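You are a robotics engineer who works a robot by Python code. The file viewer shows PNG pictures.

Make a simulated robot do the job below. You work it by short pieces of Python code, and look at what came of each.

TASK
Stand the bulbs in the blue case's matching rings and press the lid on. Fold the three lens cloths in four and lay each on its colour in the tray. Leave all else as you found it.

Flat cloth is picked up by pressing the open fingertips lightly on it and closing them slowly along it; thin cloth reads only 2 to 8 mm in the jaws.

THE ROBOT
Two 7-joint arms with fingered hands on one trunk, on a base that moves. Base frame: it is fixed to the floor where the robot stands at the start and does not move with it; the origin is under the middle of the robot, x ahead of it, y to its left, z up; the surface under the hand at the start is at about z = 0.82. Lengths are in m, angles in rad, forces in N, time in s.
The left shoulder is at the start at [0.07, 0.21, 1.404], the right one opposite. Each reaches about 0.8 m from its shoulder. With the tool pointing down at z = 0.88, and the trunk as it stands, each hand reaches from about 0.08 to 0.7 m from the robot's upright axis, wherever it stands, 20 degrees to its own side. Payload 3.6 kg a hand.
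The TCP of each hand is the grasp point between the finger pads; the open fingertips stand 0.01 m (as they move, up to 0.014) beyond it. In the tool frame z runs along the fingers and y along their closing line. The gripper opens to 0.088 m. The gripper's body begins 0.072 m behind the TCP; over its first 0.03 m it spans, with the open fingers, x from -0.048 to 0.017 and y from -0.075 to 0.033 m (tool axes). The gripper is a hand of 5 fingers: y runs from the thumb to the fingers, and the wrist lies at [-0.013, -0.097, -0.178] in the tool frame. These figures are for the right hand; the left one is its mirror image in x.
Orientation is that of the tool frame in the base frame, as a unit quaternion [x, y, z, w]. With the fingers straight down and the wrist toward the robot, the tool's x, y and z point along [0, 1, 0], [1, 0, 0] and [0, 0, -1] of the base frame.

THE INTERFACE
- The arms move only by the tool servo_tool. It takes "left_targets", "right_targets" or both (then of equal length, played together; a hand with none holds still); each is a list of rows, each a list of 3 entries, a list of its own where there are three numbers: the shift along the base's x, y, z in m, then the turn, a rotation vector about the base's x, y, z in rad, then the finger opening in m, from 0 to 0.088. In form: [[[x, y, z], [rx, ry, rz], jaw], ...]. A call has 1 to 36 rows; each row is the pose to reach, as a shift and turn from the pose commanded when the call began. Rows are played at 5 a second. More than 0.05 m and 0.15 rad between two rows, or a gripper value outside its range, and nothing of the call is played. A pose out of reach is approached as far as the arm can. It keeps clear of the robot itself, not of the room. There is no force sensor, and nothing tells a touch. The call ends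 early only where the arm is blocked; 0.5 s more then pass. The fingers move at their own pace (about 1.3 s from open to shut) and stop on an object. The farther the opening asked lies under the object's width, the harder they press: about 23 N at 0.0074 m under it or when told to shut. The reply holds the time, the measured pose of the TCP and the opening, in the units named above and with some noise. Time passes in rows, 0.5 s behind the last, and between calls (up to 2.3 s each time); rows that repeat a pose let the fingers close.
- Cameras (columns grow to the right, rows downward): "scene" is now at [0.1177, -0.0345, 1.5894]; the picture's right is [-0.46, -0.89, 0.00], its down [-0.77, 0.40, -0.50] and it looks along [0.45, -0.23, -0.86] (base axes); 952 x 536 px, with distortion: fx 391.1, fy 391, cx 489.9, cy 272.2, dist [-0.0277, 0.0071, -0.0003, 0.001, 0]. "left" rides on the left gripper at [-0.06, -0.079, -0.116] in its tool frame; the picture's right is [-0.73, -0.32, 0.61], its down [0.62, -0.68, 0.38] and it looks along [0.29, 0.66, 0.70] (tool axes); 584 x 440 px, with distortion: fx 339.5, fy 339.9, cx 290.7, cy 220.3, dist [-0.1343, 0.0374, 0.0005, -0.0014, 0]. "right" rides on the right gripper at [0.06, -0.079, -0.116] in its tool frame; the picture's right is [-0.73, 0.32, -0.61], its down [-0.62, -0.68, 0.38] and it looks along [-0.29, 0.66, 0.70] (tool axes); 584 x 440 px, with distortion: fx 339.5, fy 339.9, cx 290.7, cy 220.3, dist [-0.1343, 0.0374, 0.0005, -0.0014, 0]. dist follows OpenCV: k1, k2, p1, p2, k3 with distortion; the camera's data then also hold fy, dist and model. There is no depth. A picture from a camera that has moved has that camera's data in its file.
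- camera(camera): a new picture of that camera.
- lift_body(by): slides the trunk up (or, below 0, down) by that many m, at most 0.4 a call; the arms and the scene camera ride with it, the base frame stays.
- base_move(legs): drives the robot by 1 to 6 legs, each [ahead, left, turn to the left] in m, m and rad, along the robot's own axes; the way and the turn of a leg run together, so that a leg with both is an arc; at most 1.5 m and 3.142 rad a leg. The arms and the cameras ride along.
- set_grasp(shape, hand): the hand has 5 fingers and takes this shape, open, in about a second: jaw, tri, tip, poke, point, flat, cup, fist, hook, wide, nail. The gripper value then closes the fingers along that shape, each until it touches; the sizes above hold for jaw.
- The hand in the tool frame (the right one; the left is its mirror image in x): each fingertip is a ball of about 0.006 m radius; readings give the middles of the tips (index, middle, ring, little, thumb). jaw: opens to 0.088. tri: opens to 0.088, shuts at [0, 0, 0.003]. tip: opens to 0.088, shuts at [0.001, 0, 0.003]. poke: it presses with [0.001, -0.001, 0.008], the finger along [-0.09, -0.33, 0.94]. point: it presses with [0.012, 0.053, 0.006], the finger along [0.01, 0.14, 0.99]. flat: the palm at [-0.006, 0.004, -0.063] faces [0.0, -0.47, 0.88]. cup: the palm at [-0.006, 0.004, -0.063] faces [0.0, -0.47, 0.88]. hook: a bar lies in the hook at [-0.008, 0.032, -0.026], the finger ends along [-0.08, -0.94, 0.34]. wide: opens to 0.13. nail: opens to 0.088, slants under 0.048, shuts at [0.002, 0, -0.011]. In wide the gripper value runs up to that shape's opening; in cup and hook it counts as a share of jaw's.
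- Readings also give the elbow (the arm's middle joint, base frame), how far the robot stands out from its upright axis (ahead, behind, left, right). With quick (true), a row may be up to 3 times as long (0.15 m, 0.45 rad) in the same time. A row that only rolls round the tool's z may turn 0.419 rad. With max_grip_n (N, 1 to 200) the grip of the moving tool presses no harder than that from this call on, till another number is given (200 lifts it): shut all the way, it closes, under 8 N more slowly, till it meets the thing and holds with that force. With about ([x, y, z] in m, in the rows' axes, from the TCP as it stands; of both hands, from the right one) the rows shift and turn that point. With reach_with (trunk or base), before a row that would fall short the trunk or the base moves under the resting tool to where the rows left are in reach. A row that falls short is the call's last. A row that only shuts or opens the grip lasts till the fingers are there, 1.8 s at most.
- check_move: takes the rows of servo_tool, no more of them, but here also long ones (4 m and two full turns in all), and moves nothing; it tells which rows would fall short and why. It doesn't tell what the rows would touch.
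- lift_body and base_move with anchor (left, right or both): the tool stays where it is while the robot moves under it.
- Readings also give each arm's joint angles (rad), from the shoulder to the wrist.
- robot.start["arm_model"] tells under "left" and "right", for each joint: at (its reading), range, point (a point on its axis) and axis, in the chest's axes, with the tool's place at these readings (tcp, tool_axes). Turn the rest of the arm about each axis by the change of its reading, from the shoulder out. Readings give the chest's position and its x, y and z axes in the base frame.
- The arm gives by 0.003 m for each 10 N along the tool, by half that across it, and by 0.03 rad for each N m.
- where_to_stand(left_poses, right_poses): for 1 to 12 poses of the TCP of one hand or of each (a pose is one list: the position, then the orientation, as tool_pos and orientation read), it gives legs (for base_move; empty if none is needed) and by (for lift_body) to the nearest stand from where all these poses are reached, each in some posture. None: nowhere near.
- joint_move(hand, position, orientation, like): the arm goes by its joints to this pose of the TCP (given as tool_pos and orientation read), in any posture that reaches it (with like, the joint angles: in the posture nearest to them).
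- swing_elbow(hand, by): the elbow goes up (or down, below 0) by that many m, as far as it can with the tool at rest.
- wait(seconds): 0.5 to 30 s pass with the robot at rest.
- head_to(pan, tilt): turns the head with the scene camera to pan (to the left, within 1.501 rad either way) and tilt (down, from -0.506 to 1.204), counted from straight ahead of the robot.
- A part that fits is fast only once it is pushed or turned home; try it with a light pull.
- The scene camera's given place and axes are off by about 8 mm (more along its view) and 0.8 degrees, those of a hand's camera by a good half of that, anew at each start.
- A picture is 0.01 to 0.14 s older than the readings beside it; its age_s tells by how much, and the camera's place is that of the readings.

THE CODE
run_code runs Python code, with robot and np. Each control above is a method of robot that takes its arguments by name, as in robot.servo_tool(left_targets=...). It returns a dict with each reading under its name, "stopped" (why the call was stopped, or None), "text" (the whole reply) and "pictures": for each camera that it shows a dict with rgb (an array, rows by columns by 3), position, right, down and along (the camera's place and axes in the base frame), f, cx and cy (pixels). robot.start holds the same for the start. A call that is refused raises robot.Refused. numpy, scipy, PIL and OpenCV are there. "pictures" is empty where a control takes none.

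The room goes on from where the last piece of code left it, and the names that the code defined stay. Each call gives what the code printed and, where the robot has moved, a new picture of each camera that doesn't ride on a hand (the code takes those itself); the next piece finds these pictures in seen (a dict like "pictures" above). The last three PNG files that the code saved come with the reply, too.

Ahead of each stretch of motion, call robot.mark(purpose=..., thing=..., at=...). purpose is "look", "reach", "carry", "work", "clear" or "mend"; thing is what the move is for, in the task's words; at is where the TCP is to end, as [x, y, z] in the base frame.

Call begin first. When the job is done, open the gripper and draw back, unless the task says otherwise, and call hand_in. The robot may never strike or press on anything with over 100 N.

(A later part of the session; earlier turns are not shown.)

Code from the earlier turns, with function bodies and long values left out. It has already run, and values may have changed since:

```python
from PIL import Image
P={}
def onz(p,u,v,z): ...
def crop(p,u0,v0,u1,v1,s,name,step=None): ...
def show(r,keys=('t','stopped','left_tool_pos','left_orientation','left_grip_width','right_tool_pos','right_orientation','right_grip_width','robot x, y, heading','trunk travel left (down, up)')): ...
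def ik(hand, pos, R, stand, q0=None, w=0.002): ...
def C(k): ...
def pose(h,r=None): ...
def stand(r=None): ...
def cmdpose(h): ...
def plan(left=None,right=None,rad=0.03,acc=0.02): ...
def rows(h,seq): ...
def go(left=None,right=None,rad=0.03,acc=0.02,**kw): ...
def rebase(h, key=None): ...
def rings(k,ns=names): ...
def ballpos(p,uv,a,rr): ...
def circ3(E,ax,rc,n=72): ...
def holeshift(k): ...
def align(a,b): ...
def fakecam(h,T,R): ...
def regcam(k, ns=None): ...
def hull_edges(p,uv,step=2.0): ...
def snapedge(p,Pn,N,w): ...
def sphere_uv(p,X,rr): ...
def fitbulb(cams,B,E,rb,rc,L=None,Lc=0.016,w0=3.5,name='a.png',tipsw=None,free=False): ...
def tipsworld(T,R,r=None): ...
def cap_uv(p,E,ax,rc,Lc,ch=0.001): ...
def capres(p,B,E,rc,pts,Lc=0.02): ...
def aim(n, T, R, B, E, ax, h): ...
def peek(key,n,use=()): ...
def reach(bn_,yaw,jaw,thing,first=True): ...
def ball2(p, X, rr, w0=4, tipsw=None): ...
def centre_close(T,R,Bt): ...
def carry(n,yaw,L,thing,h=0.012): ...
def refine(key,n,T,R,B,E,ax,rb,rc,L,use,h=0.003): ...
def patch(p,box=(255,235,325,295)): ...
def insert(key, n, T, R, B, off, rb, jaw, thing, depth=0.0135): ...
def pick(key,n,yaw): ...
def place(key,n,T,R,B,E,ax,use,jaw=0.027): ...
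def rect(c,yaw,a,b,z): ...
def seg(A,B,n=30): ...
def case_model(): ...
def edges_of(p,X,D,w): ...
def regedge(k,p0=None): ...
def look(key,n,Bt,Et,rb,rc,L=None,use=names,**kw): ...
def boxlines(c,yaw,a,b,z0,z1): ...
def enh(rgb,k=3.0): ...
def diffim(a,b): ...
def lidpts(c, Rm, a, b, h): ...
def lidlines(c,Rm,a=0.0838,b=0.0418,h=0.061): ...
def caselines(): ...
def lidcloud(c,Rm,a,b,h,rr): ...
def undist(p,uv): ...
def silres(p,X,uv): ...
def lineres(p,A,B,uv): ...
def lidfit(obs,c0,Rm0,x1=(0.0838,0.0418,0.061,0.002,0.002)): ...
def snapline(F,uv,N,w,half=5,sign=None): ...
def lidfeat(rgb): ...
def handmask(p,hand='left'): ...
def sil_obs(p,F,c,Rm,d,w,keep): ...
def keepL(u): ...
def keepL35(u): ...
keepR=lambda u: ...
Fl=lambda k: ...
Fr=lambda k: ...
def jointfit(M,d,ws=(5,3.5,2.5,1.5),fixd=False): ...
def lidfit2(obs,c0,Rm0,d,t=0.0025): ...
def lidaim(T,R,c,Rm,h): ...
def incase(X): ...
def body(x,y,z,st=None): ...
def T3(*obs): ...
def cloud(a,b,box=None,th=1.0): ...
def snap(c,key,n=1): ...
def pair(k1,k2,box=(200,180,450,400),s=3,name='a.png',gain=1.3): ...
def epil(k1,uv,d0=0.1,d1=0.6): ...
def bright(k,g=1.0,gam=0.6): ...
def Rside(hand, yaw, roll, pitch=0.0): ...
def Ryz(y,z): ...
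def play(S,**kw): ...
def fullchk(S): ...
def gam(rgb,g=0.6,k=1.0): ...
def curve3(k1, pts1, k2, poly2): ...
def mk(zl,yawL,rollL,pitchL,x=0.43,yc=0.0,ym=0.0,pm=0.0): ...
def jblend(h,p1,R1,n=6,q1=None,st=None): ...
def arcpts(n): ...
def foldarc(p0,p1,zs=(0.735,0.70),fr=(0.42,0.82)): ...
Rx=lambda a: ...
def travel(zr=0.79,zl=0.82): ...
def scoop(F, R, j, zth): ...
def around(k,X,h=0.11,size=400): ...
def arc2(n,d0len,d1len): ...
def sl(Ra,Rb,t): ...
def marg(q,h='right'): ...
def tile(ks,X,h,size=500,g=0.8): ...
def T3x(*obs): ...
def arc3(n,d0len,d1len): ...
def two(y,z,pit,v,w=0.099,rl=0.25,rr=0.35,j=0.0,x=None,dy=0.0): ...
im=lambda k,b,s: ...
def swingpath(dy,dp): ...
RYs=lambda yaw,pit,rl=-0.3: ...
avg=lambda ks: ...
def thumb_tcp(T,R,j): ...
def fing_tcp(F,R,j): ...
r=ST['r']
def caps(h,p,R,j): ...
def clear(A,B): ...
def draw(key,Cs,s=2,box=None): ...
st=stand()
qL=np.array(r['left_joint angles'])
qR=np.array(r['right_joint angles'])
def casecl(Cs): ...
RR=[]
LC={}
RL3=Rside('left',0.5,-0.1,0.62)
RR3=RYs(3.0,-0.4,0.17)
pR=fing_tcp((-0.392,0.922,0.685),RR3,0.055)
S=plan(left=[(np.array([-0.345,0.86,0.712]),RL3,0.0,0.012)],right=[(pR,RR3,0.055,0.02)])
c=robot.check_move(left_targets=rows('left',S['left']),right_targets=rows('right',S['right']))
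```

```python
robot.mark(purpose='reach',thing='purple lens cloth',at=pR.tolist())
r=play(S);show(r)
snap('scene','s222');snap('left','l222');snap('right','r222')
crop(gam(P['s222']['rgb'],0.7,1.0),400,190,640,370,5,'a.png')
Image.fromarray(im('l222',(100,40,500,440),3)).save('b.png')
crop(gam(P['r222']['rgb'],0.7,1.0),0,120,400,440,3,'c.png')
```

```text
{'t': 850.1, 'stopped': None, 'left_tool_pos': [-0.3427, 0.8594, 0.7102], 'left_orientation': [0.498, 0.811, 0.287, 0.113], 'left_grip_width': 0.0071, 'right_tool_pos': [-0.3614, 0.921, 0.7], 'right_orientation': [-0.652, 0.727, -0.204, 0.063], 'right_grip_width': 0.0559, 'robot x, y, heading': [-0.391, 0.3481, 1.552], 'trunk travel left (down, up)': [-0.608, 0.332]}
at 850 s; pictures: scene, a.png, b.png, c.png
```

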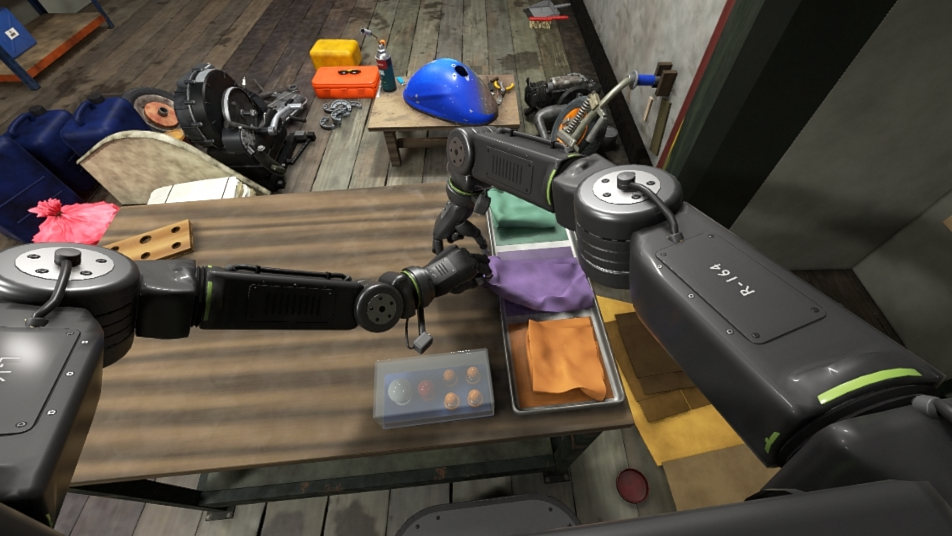

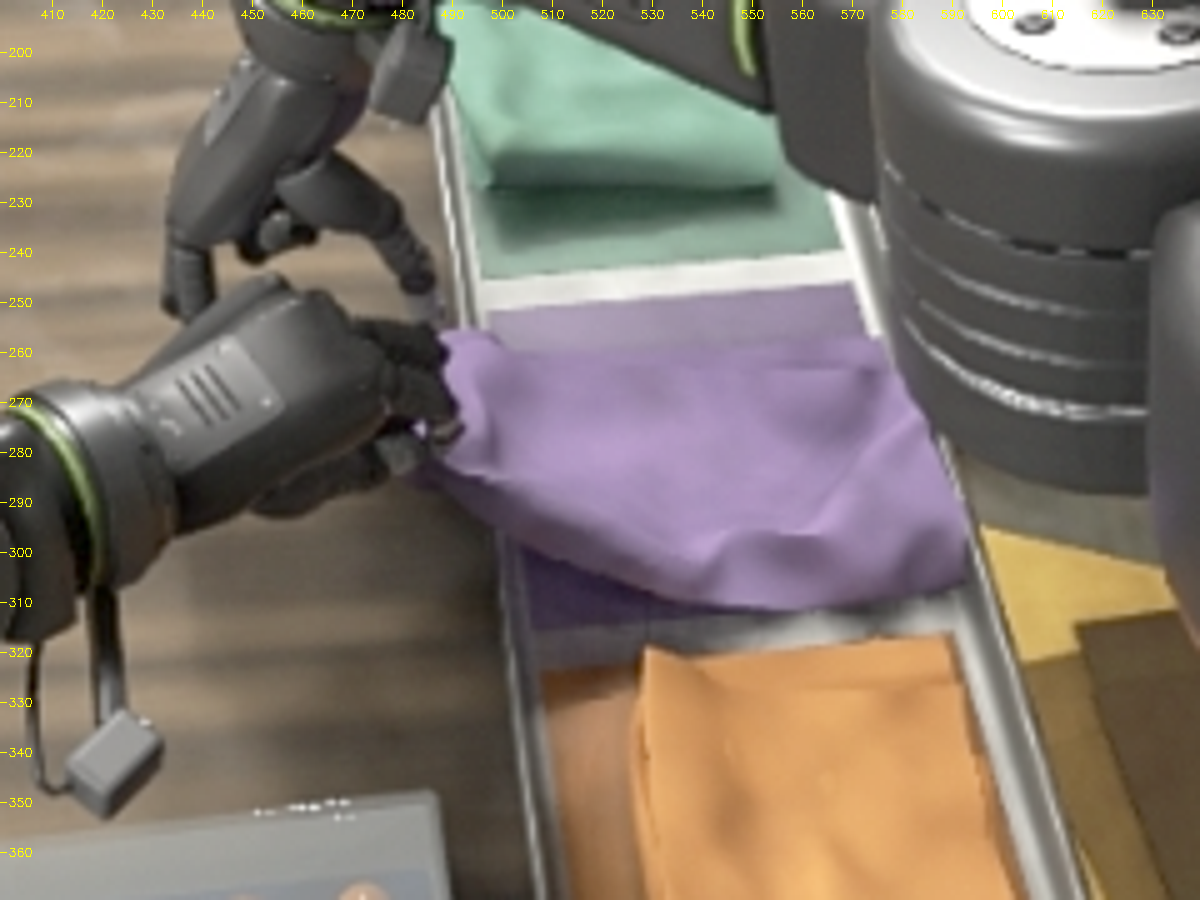

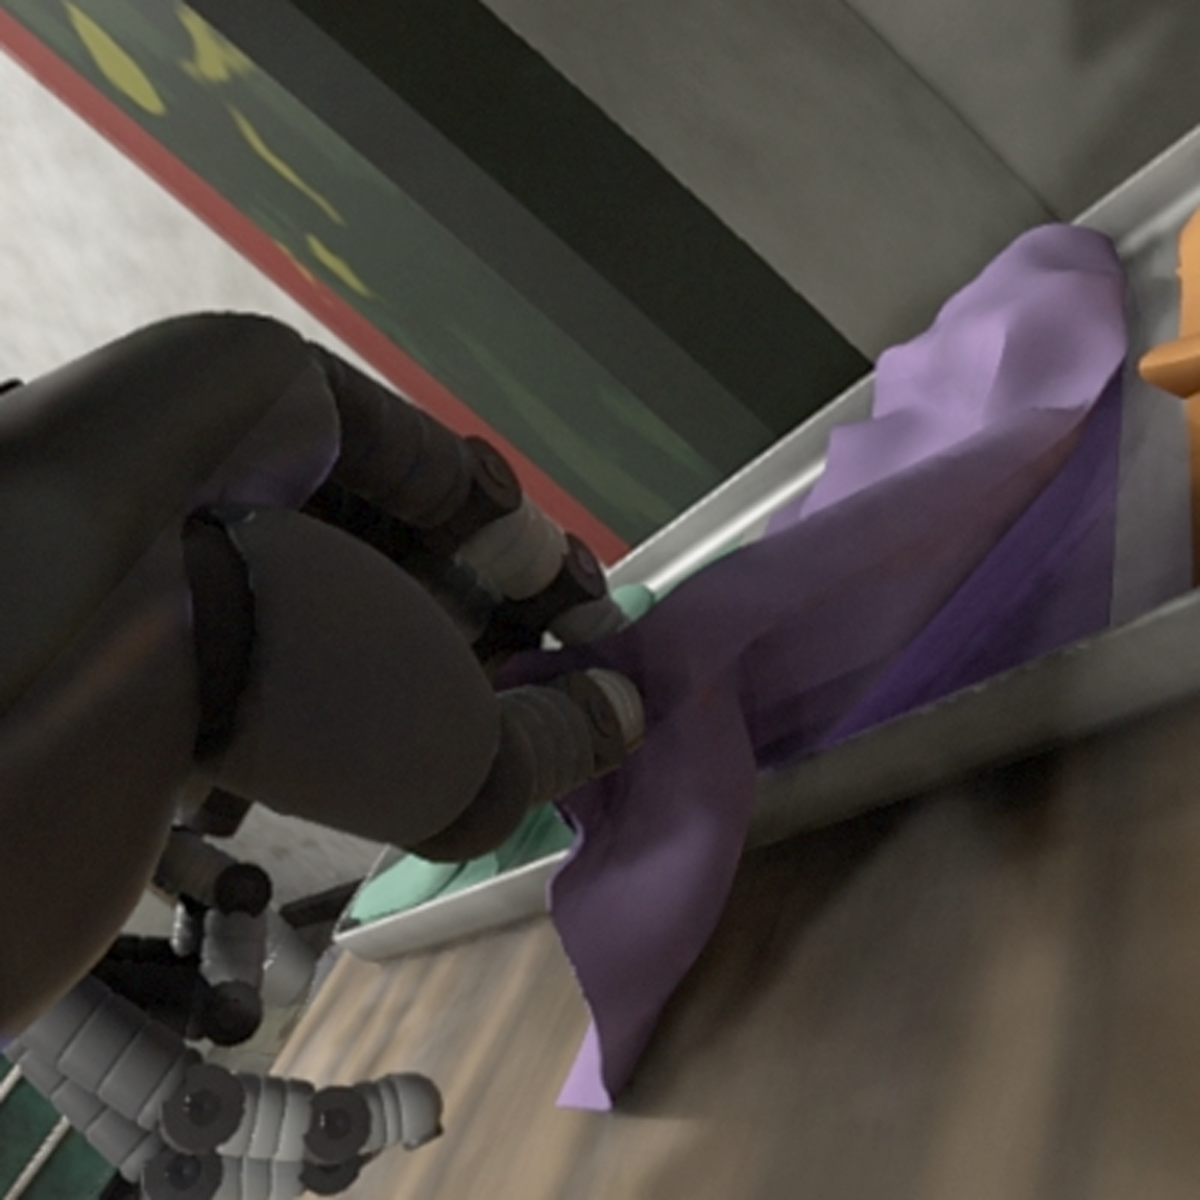

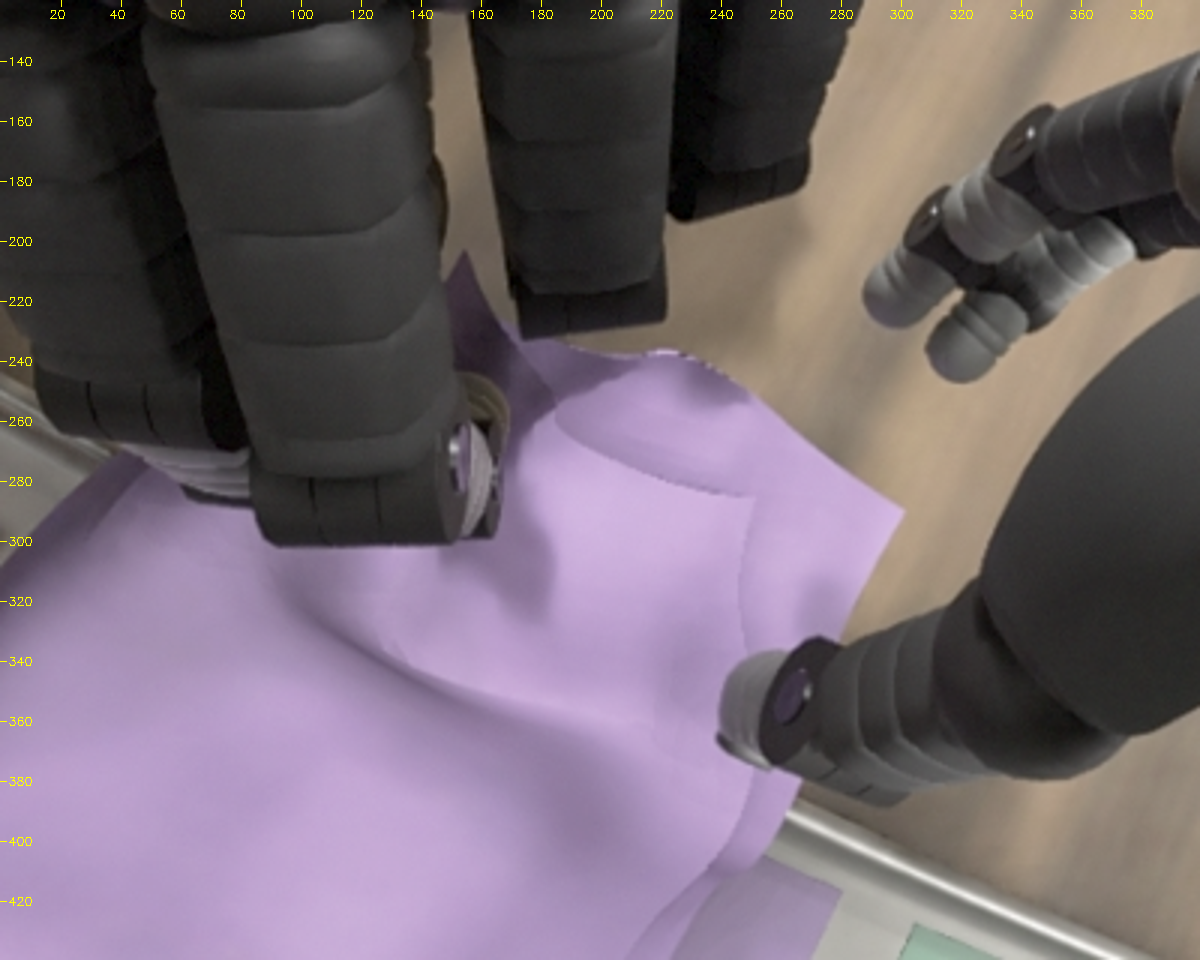

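```python
print(T3(('l222',285.7,408.3),('r222',301,290)))
curve3('l222',[(303,409),(300,395),(296,375),(288,352),(283,335),(293,320),(286,308)],'r222',[(301,290),(250,250),(225,237),(205,238),(173,232),(154,203),(147,215)])
for z in (0.652,0.66,0.67): print('A',onz(C('r222'),250,285,z).round(3), onz(C('r222'),246,330,z+0.01).round(3))
print(onz(C('r222'),301,290,0.647), onz(C('l222'),285.7,408.3,0.647),onz(C('l222'),303,409,0.647))
```

```text
(array([-0.3671,  0.9446,  0.6449]), np.float64(0.6))
(303, 409) [-0.3707  0.9181  0.6485] [267. 264.] 0.2
(300, 395) [-0.3703  0.9039  0.6617] [250. 250.] 0.2
(296, 375) [-0.3677  0.8912  0.6752] [230. 239.] 0.2
(288, 352) [-0.3633  0.8847  0.6875] [216. 237.] 0.3
(283, 335) [-0.3595  0.8807  0.6955] [205. 238.] 0.3
(293, 320) [-0.3556  0.8703  0.6985] [178. 233.] 0.3
(286, 308) [-0.3564  0.8644  0.7065] [165. 220.] 0.1
A [-0.355  0.914  0.652] [-0.333  0.921  0.662]
A [-0.354  0.913  0.66 ] [-0.333  0.919  0.67 ]
A [-0.353  0.911  0.67 ] [-0.333  0.917  0.68 ]
[-0.3664  0.9437  0.647 ] [-0.3687  0.941   0.647 ] [-0.3699  0.9207  0.647 ]
at 850 s; pictures: none, as the robot has not moved
```

```python
AL=caps('left',*cmdpose('left'),0.007)
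RR4=RYs(3.0,-0.42,0.19)
W=[(fing_tcp((-0.39,0.901,0.656),RR4,0.055),RR4,0.055,0.015),(fing_tcp((-0.366,0.901,0.655),RR4,0.045),RR4,0.045,0.008),(fing_tcp((-0.352,0.908,0.668),RR4,0.034),RR4,0.034,0.008)]
S=plan(right=W,rad=0.008)
for p,R,j in S['right']:
    print(p.round(3),round(j,3),'idx',(p+R@[0.007,j/2+0.006,0.003]).round(3),'mid',(p+R@[-0.007,j/2+0.006,0.003]).round(3),'th',(p+R@[0,-j/2-0.006,0.003]).round(3),clear(AL,caps('right',p,R,j)))
c=robot.check_move(right_targets=rows('right',S['right']));print(c['text'][:100])
```

```text
[-0.362  0.914  0.691] 0.055 idx [-0.392  0.908  0.677] mid [-0.39   0.922  0.674] th [-0.33   0.911  0.702] (np.float64(0.014), 6, 10)
[-0.361  0.905  0.68 ] 0.055 idx [-0.391  0.9    0.665] mid [-0.39   0.913  0.662] th [-0.329  0.903  0.69 ] (np.float64(0.009), 6, 10)
[-0.356  0.9    0.672] 0.053 idx [-0.386  0.895  0.658] mid [-0.384  0.908  0.655] th [-0.325  0.898  0.682] (np.float64(0.01), 6, 10)
[-0.349  0.9    0.67 ] 0.049 idx [-0.377  0.894  0.657] mid [-0.375  0.908  0.654] th [-0.32   0.898  0.68 ] (np.float64(0.012), 6, 11)
[-0.341  0.901  0.671] 0.045 idx [-0.367  0.895  0.658] mid [-0.365  0.909  0.655] th [-0.314  0.899  0.679] (np.float64(0.011), 6, 11)
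[-0.336  0.904  0.675] 0.039 idx [-0.359  0.898  0.664] mid [-0.357  0.912  0.661] th [-0.312  0.902  0.683] (np.float64(0.012), 6, 11)
[-0.332  0.907  0.68 ] 0.034 idx [-0.353  0.901  0.669] mid [-0.351  0.915  0.667] th [-0.31   0.906  0.686] (np.float64(0.014), 6, 11)
every row is in reach
right fingertips at the last pose, as now bent (base frame): [[-0.362, 0.902,
at 850 s; pictures: scene
```

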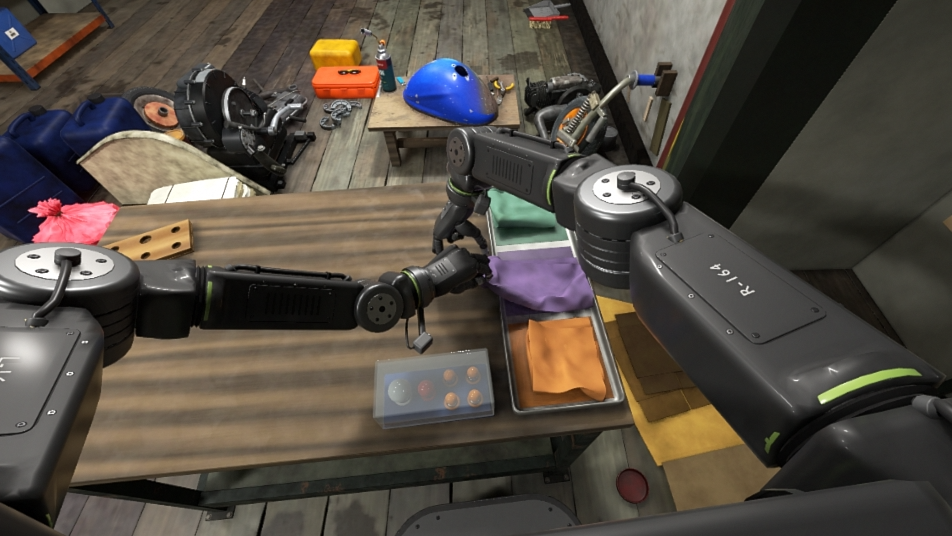

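```python
W=[(fing_tcp((-0.39,0.898,0.656),RR4,0.055),RR4,0.055,0.015),(fing_tcp((-0.366,0.897,0.655),RR4,0.045),RR4,0.045,0.008),(fing_tcp((-0.353,0.905,0.668),RR4,0.036),RR4,0.036,0.008)]
robot.mark(purpose='reach',thing='purple lens cloth',at=W[-1][0].tolist())
r=go(right=W,rad=0.008);show(r)
snap('scene','s223');snap('left','l223');snap('right','r223')
crop(gam(P['s223']['rgb'],0.7,1.0),400,190,640,370,5,'a.png')
crop(gam(P['l223']['rgb'],0.6,1.0),130,140,470,440,3,'b.png')
crop(gam(P['r223']['rgb'],0.7,1.0),60,120,460,440,3,'c.png')
```

```text
{'t': 852.1, 'stopped': None, 'left_tool_pos': [-0.3426, 0.8593, 0.7102], 'left_orientation': [0.498, 0.811, 0.287, 0.113], 'left_grip_width': 0.0071, 'right_tool_pos': [-0.3313, 0.9058, 0.6796], 'right_orientation': [-0.654, 0.722, -0.217, 0.065], 'right_grip_width': 0.0276, 'robot x, y, heading': [-0.391, 0.3481, 1.552], 'trunk travel left (down, up)': [-0.608, 0.332]}
at 852 s; pictures: scene, a.png, b.png, c.png
```

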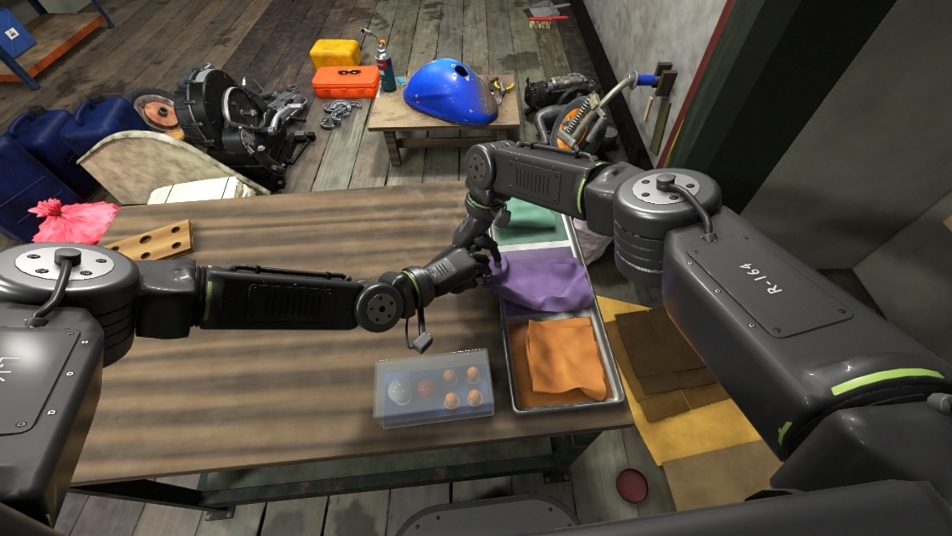

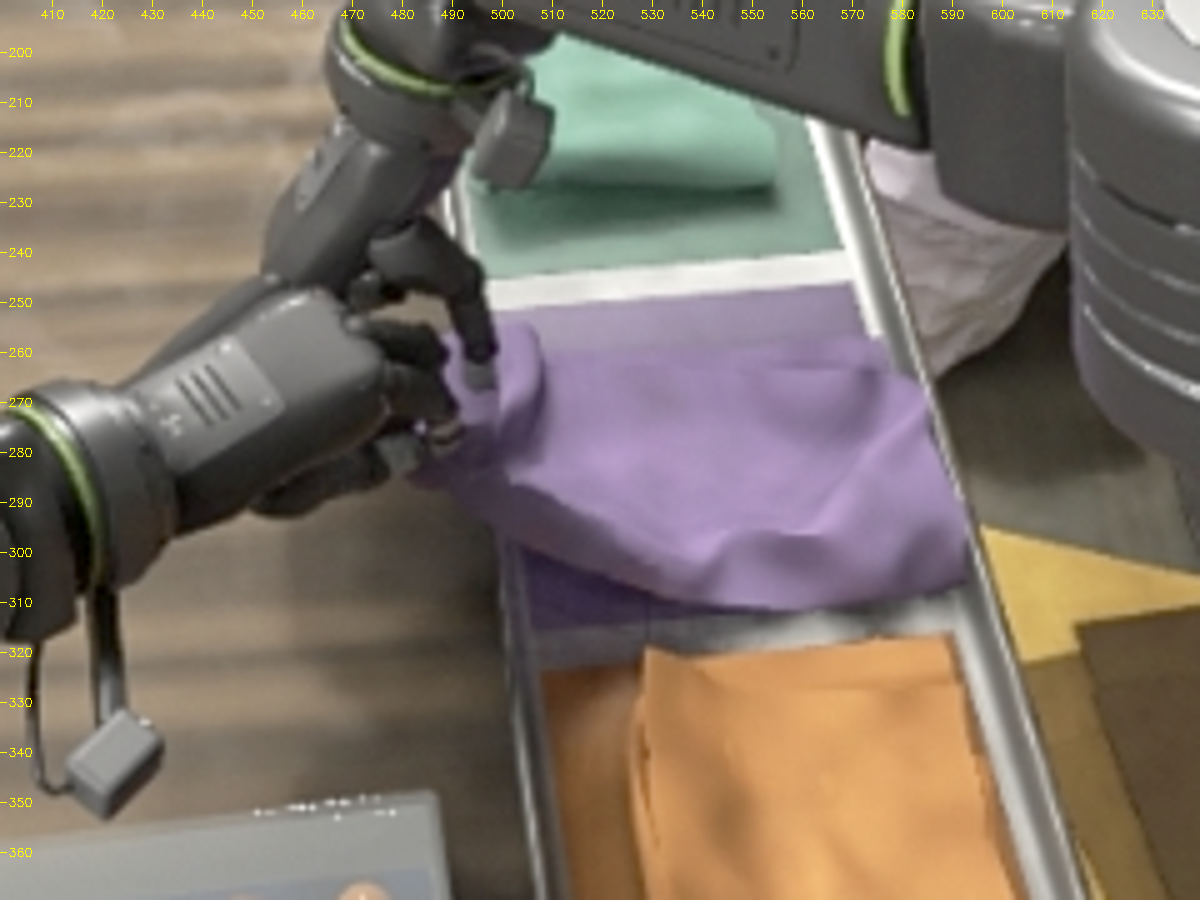

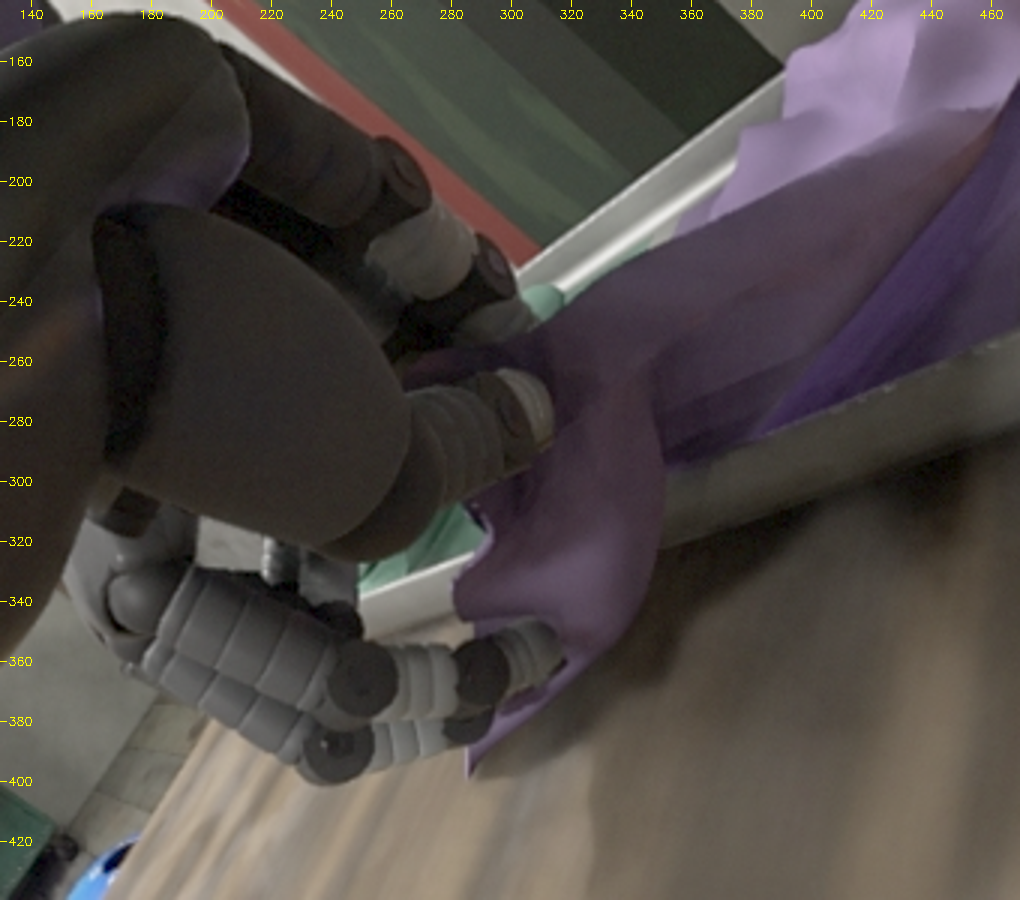

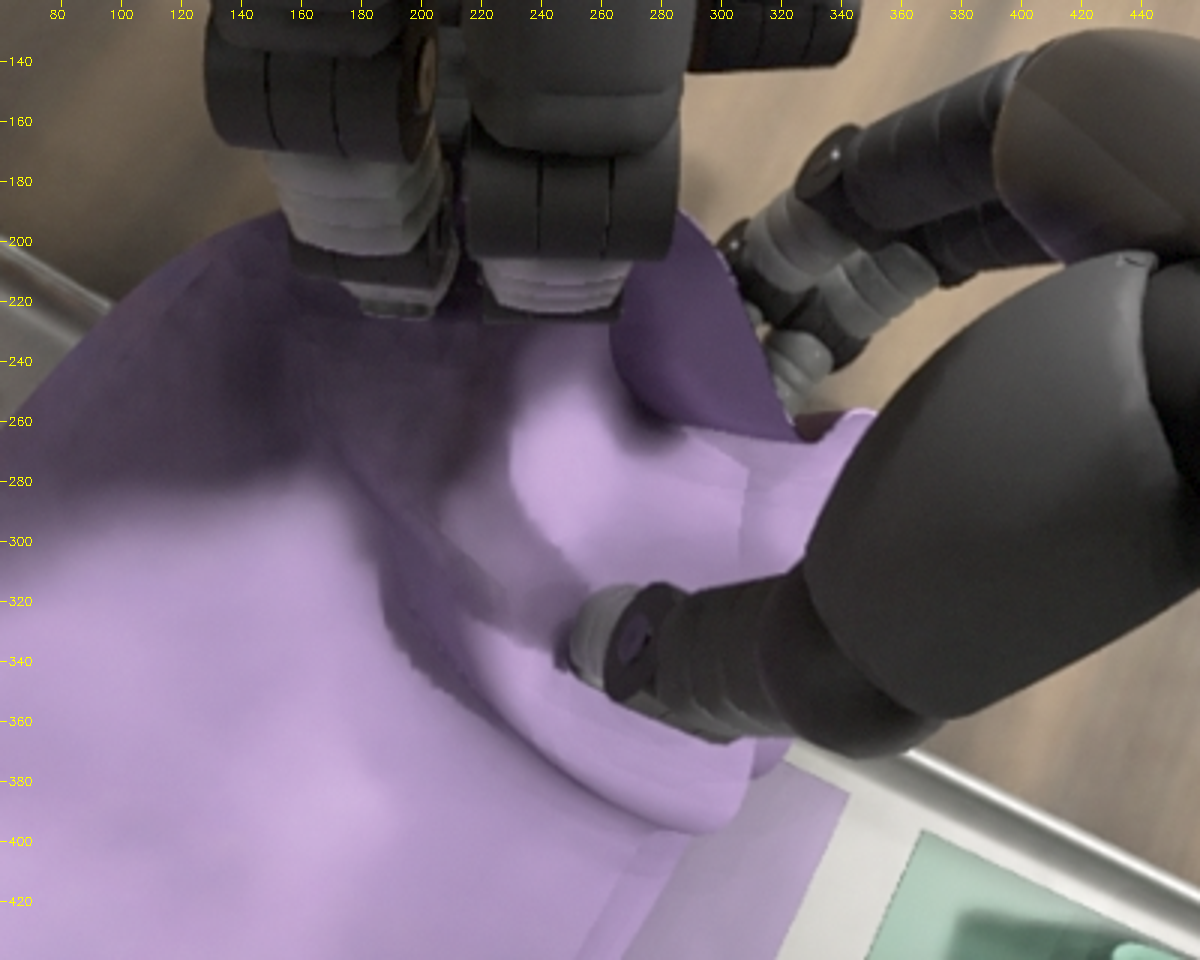

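```python
p,R=pose('right');ft=np.array(r['right_fingertips']);print(ft.round(3));print((p+ft@R.T).round(3))
curve3('r223',[(287,190),(300,205),(310,230),(320,255),(325,266),(345,257)],'l223',[(286,308),(293,320),(281,335),(287,347),(293,365),(293,380),(286,392),(286,398)])
for z in (0.66,0.67,0.68): print('A',z,onz(C('r223'),308,276,z).round(3), onz(C('r223'),285,262,z).round(3),onz(C('r223'),306,310,z).round(3))
crop(gam(P['r223']['rgb'],0.5,1.0),220,160,380,320,7,'c.png')
crop(gam(P['l223']['rgb'],0.45,1.0),230,240,380,410,7,'b.png')
```

```text
[[ 0.007  0.02   0.002]
 [-0.006  0.019  0.002]
 [-0.021 -0.006 -0.049]
 [-0.03  -0.007 -0.053]
 [ 0.001 -0.014  0.001]]
[[-0.349  0.899  0.671]
 [-0.348  0.913  0.669]
 [-0.342  0.937  0.722]
 [-0.341  0.947  0.724]
 [-0.319  0.904  0.685]]
(287, 190) [-0.3581  0.8841  0.695 ] [281. 334.] 0.2
(300, 205) [-0.3611  0.8942  0.6798] [291. 360.] 0.1
(310, 230) [-0.3532  0.9033  0.68  ] [288. 349.] 0.1
(320, 255) [-0.3443  0.9109  0.6844] [281. 334.] 0.3
(325, 266) [-0.3416  0.9157  0.6823] [282. 334.] 0.1
(345, 257) [-0.3579  0.9333  0.6547] [290. 386.] 0.1
A 0.66 [-0.338  0.917  0.66 ] [-0.339  0.904  0.66 ] [-0.323  0.924  0.66 ]
A 0.67 [-0.336  0.914  0.67 ] [-0.337  0.902  0.67 ] [-0.322  0.92   0.67 ]
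A 0.68 [-0.335  0.911  0.68 ] [-0.335  0.899  0.68 ] [-0.321  0.917  0.68 ]
at 852 s; pictures: c.png, b.png
```

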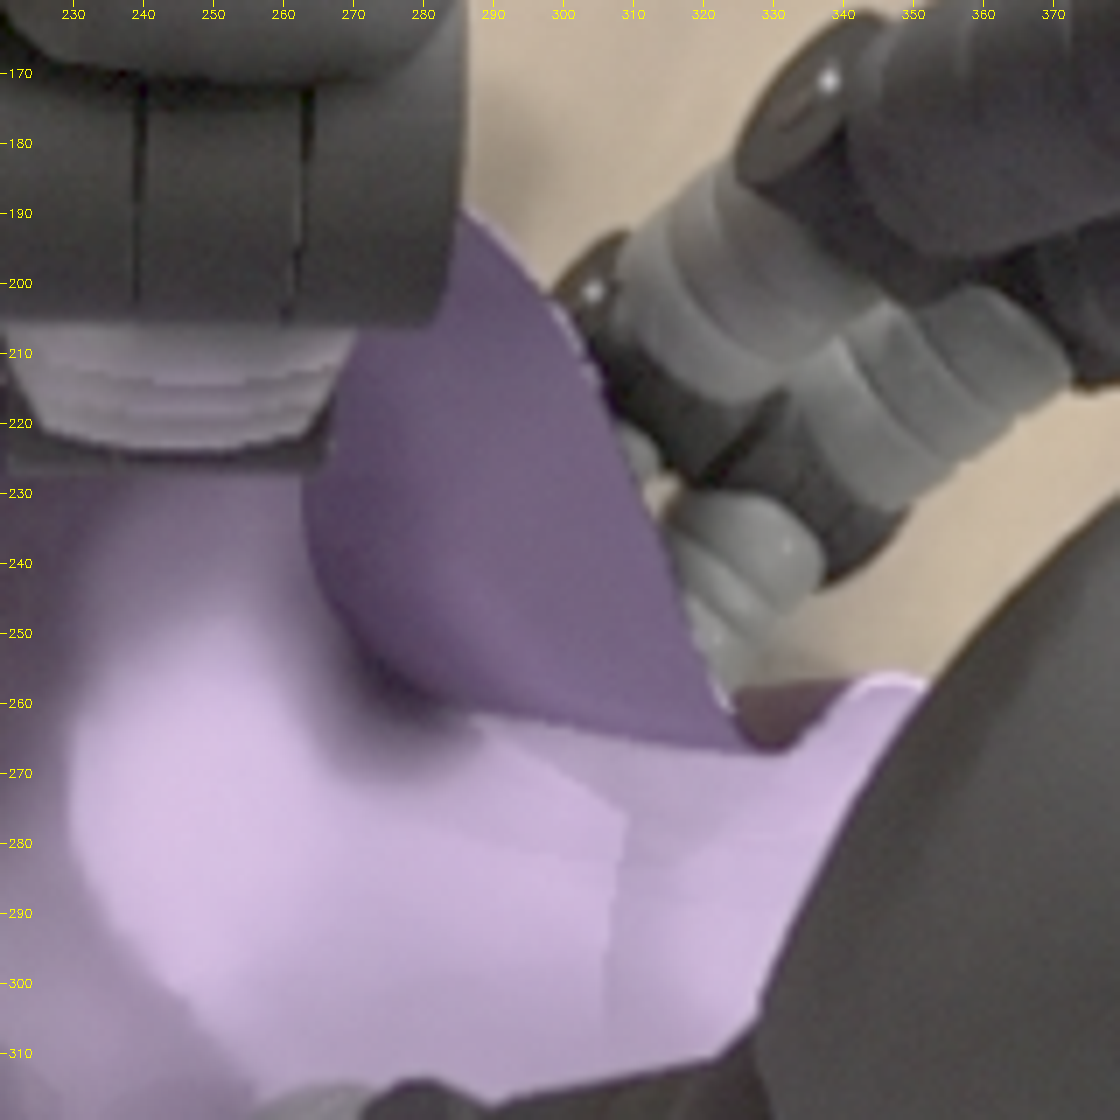

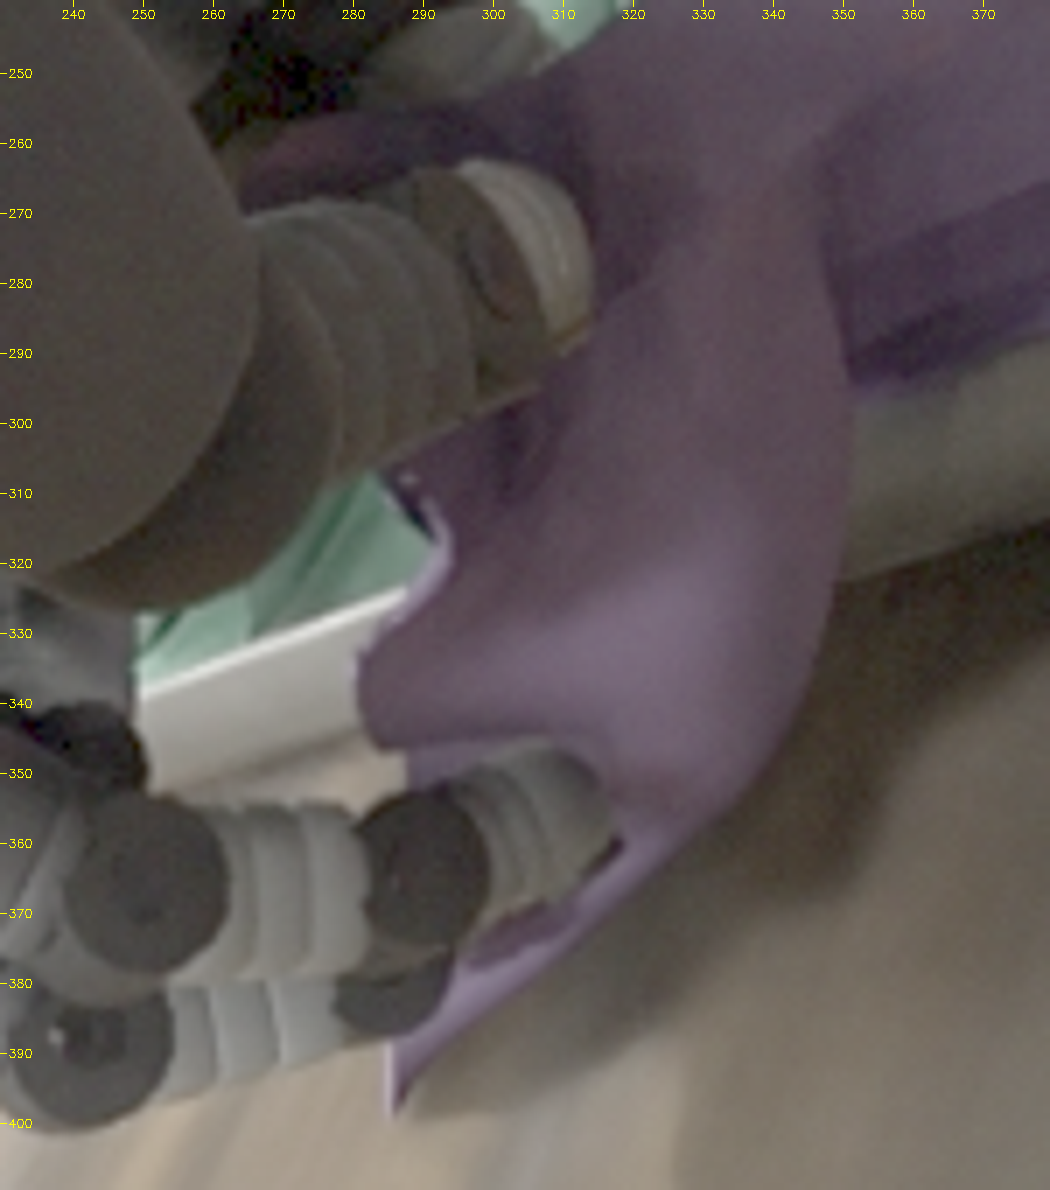

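```python
pc=np.array([-0.331,0.905,0.687])
robot.mark(purpose='reach',thing='purple lens cloth',at=pc.tolist())
p0,_=cmdpose('right')
S={'right':[(p0+(pc-p0)*f,RR4,j) for f,j in ((0.2,0.028),(0.45,0.02),(0.7,0.012),(0.9,0.005),(1,0.0),(1,0.0))]}
r=play(S);show(r);print(np.round(r['right_fingertips'],3))
snap('scene','s224');snap('left','l224');snap('right','r224')
crop(gam(P['s224']['rgb'],0.7,1.0),400,190,640,370,5,'a.png')
crop(gam(P['l224']['rgb'],0.55,1.0),170,180,430,440,4,'b.png')
crop(gam(P['r224']['rgb'],0.6,1.0),120,140,420,440,4,'c.png')
```

```text
{'t': 854.8, 'stopped': None, 'left_tool_pos': [-0.3426, 0.8594, 0.7102], 'left_orientation': [0.498, 0.811, 0.287, 0.113], 'left_grip_width': 0.0071, 'right_tool_pos': [-0.3312, 0.9064, 0.6869], 'right_orientation': [-0.654, 0.722, -0.217, 0.065], 'right_grip_width': 0.0, 'robot x, y, heading': [-0.391, 0.3481, 1.552], 'trunk travel left (down, up)': [-0.608, 0.332]}
[[ 0.007  0.003  0.004]
 [-0.006  0.005  0.004]
 [-0.021 -0.006 -0.048]
 [-0.03  -0.007 -0.053]
 [ 0.    -0.004  0.004]]
at 855 s; pictures: scene, a.png, b.png, c.png
```

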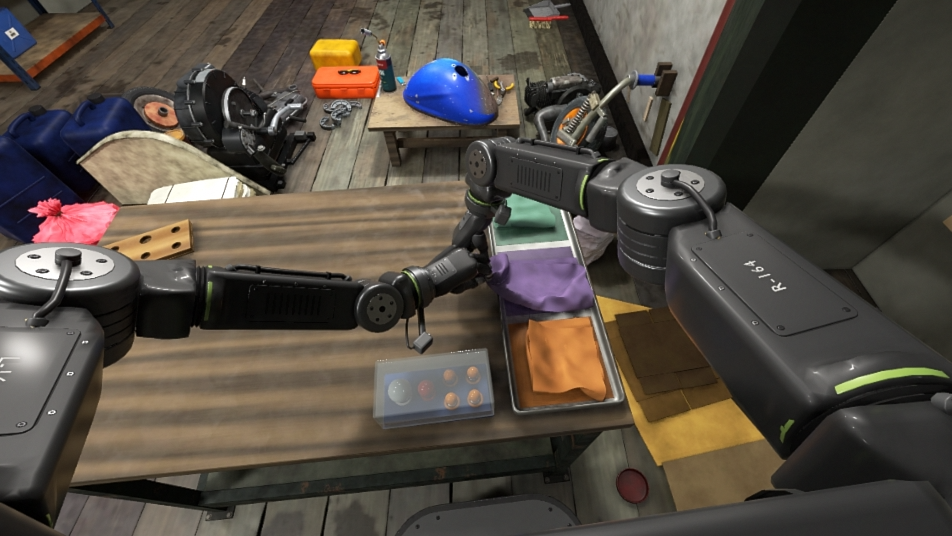

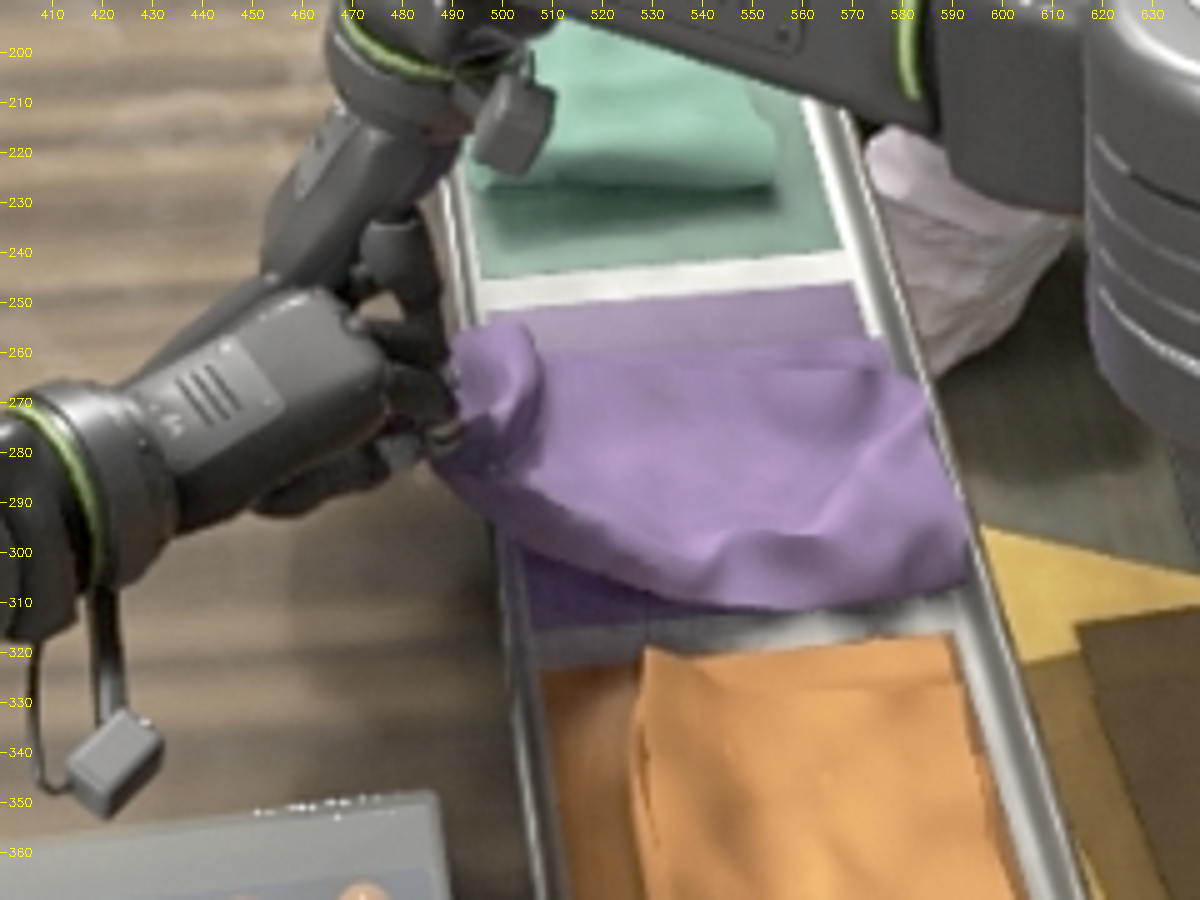

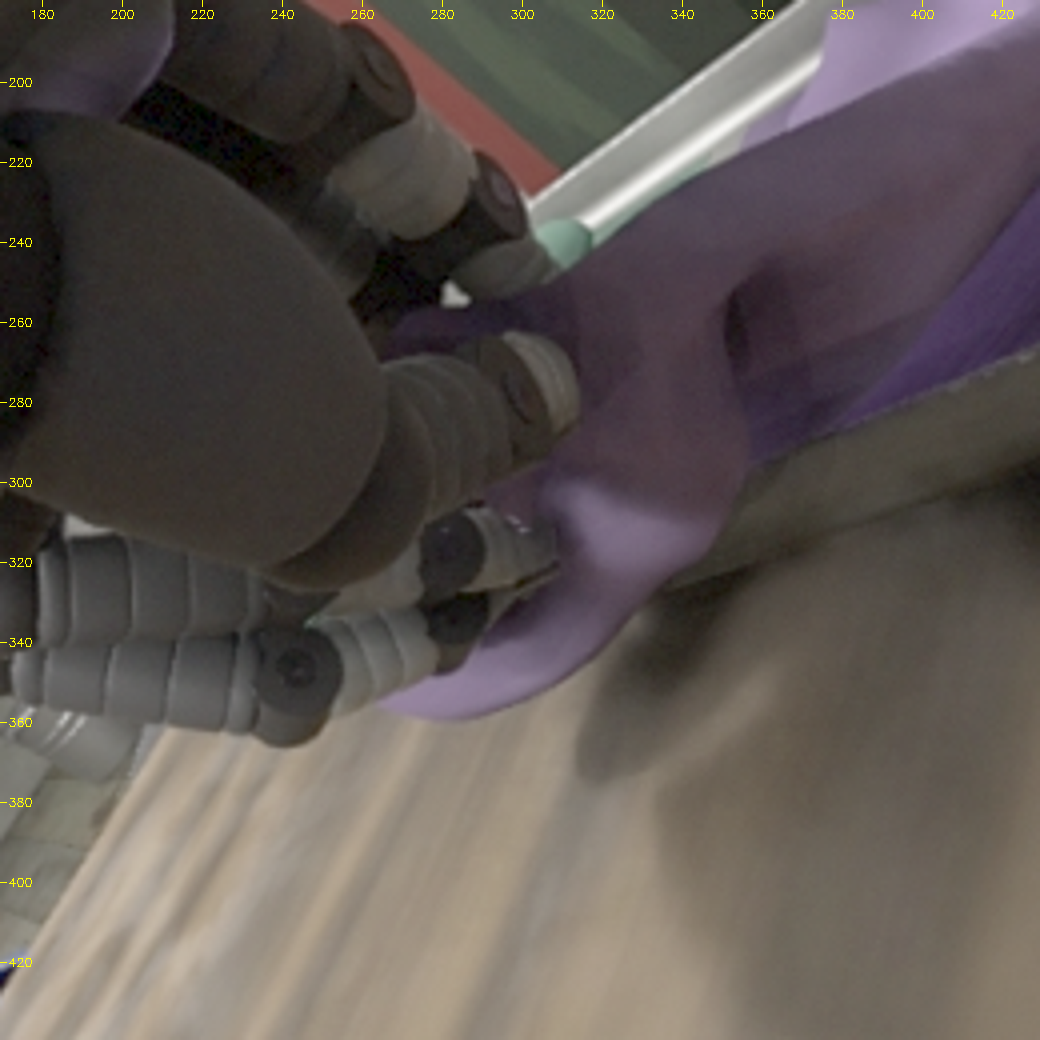

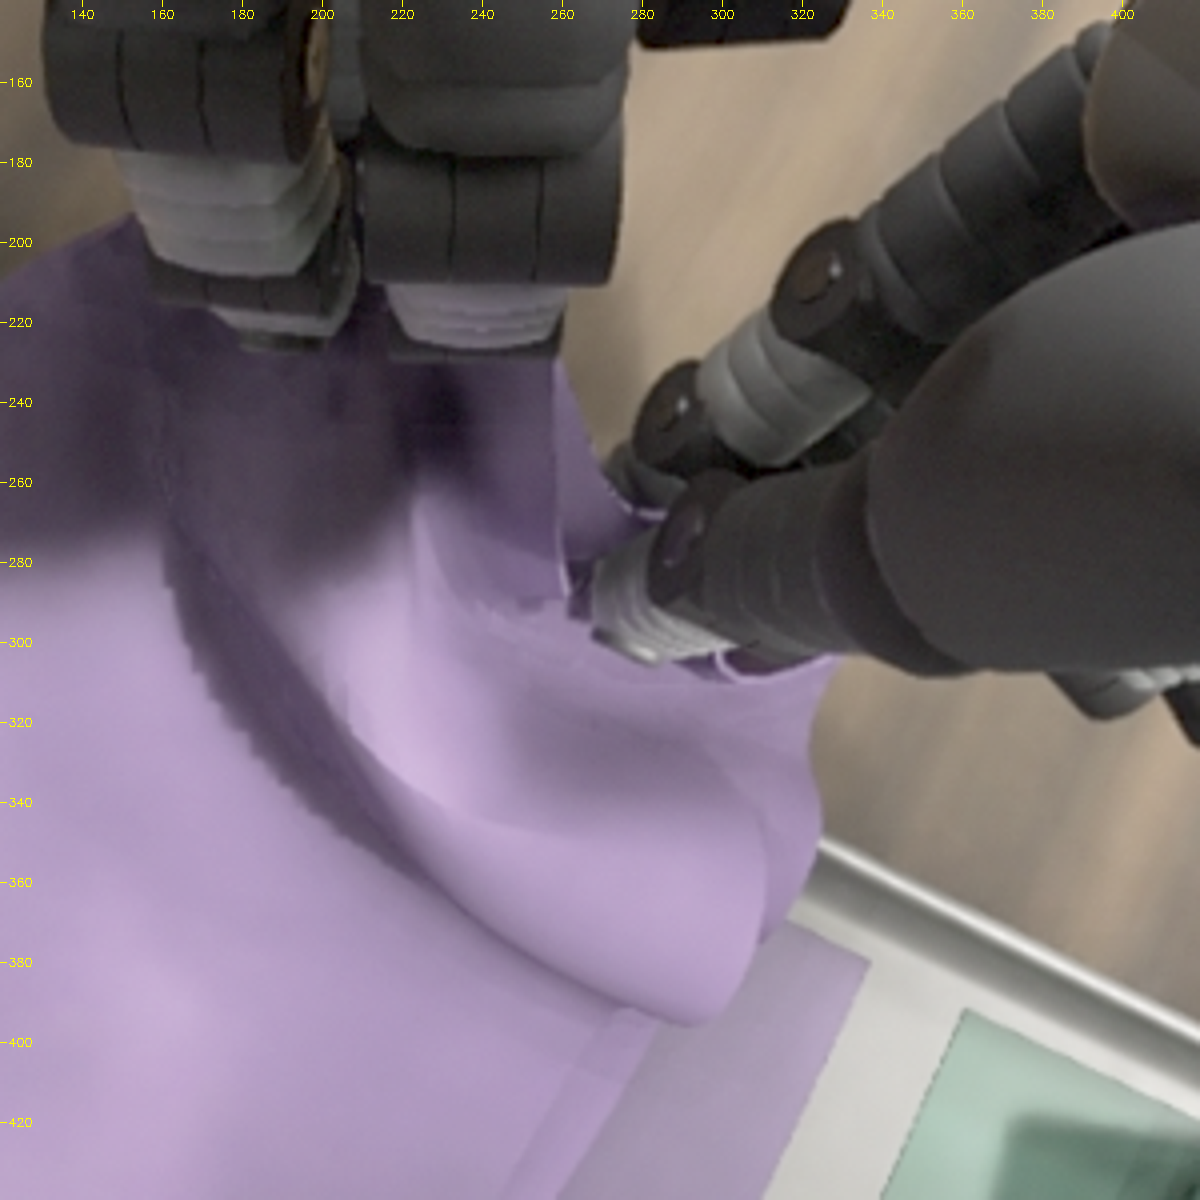

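```python
pl=np.array([-0.372,0.858,0.722]);pr=np.array([-0.374,0.911,0.712])
S=plan(left=[(pl,RL3,0.0,0.008)],right=[(pr,RR4,0.0,0.012)])
print(len(S['left']),[clear(caps('left',a[0],a[1],0.007),caps('right',*b))[0] for a,b in zip(S['left'],S['right'])],casecl(caps('left',pl,RL3,0.007)))
c=robot.check_move(left_targets=rows('left',S['left']),right_targets=rows('right',S['right']));print(c['text'][:100])
if c['text'].startswith('every'):
    robot.mark(purpose='work',thing='purple lens cloth',at=pr.tolist())
    r=play(S);show(r)
    snap('scene','s225');snap('left','l225');snap('right','r225')
    crop(gam(P['s225']['rgb'],0.7,1.0),400,190,640,370,5,'a.png')
    crop(gam(P['l225']['rgb'],0.6,1.0),170,60,570,440,3,'b.png')
    crop(gam(P['r225']['rgb'],0.6,1.0),60,140,420,440,3,'c.png')
```

```text
7 [np.float64(0.012), np.float64(0.014), np.float64(0.016), np.float64(0.018), np.float64(0.02), np.float64(0.022), np.float64(0.022)] 0.032
every row is in reach
left fingertips at the last pose, as now bent (base frame): [[-0.359, 0.856, 0
{'t': 857.6, 'stopped': None, 'left_tool_pos': [-0.3696, 0.8575, 0.7222], 'left_orientation': [0.498, 0.81, 0.288, 0.114], 'left_grip_width': 0.0071, 'right_tool_pos': [-0.3731, 0.9105, 0.7116], 'right_orientation': [-0.653, 0.722, -0.218, 0.065], 'right_grip_width': 0.0, 'robot x, y, heading': [-0.391, 0.3481, 1.552], 'trunk travel left (down, up)': [-0.608, 0.332]}
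at 858 s; pictures: scene, a.png, b.png, c.png
```

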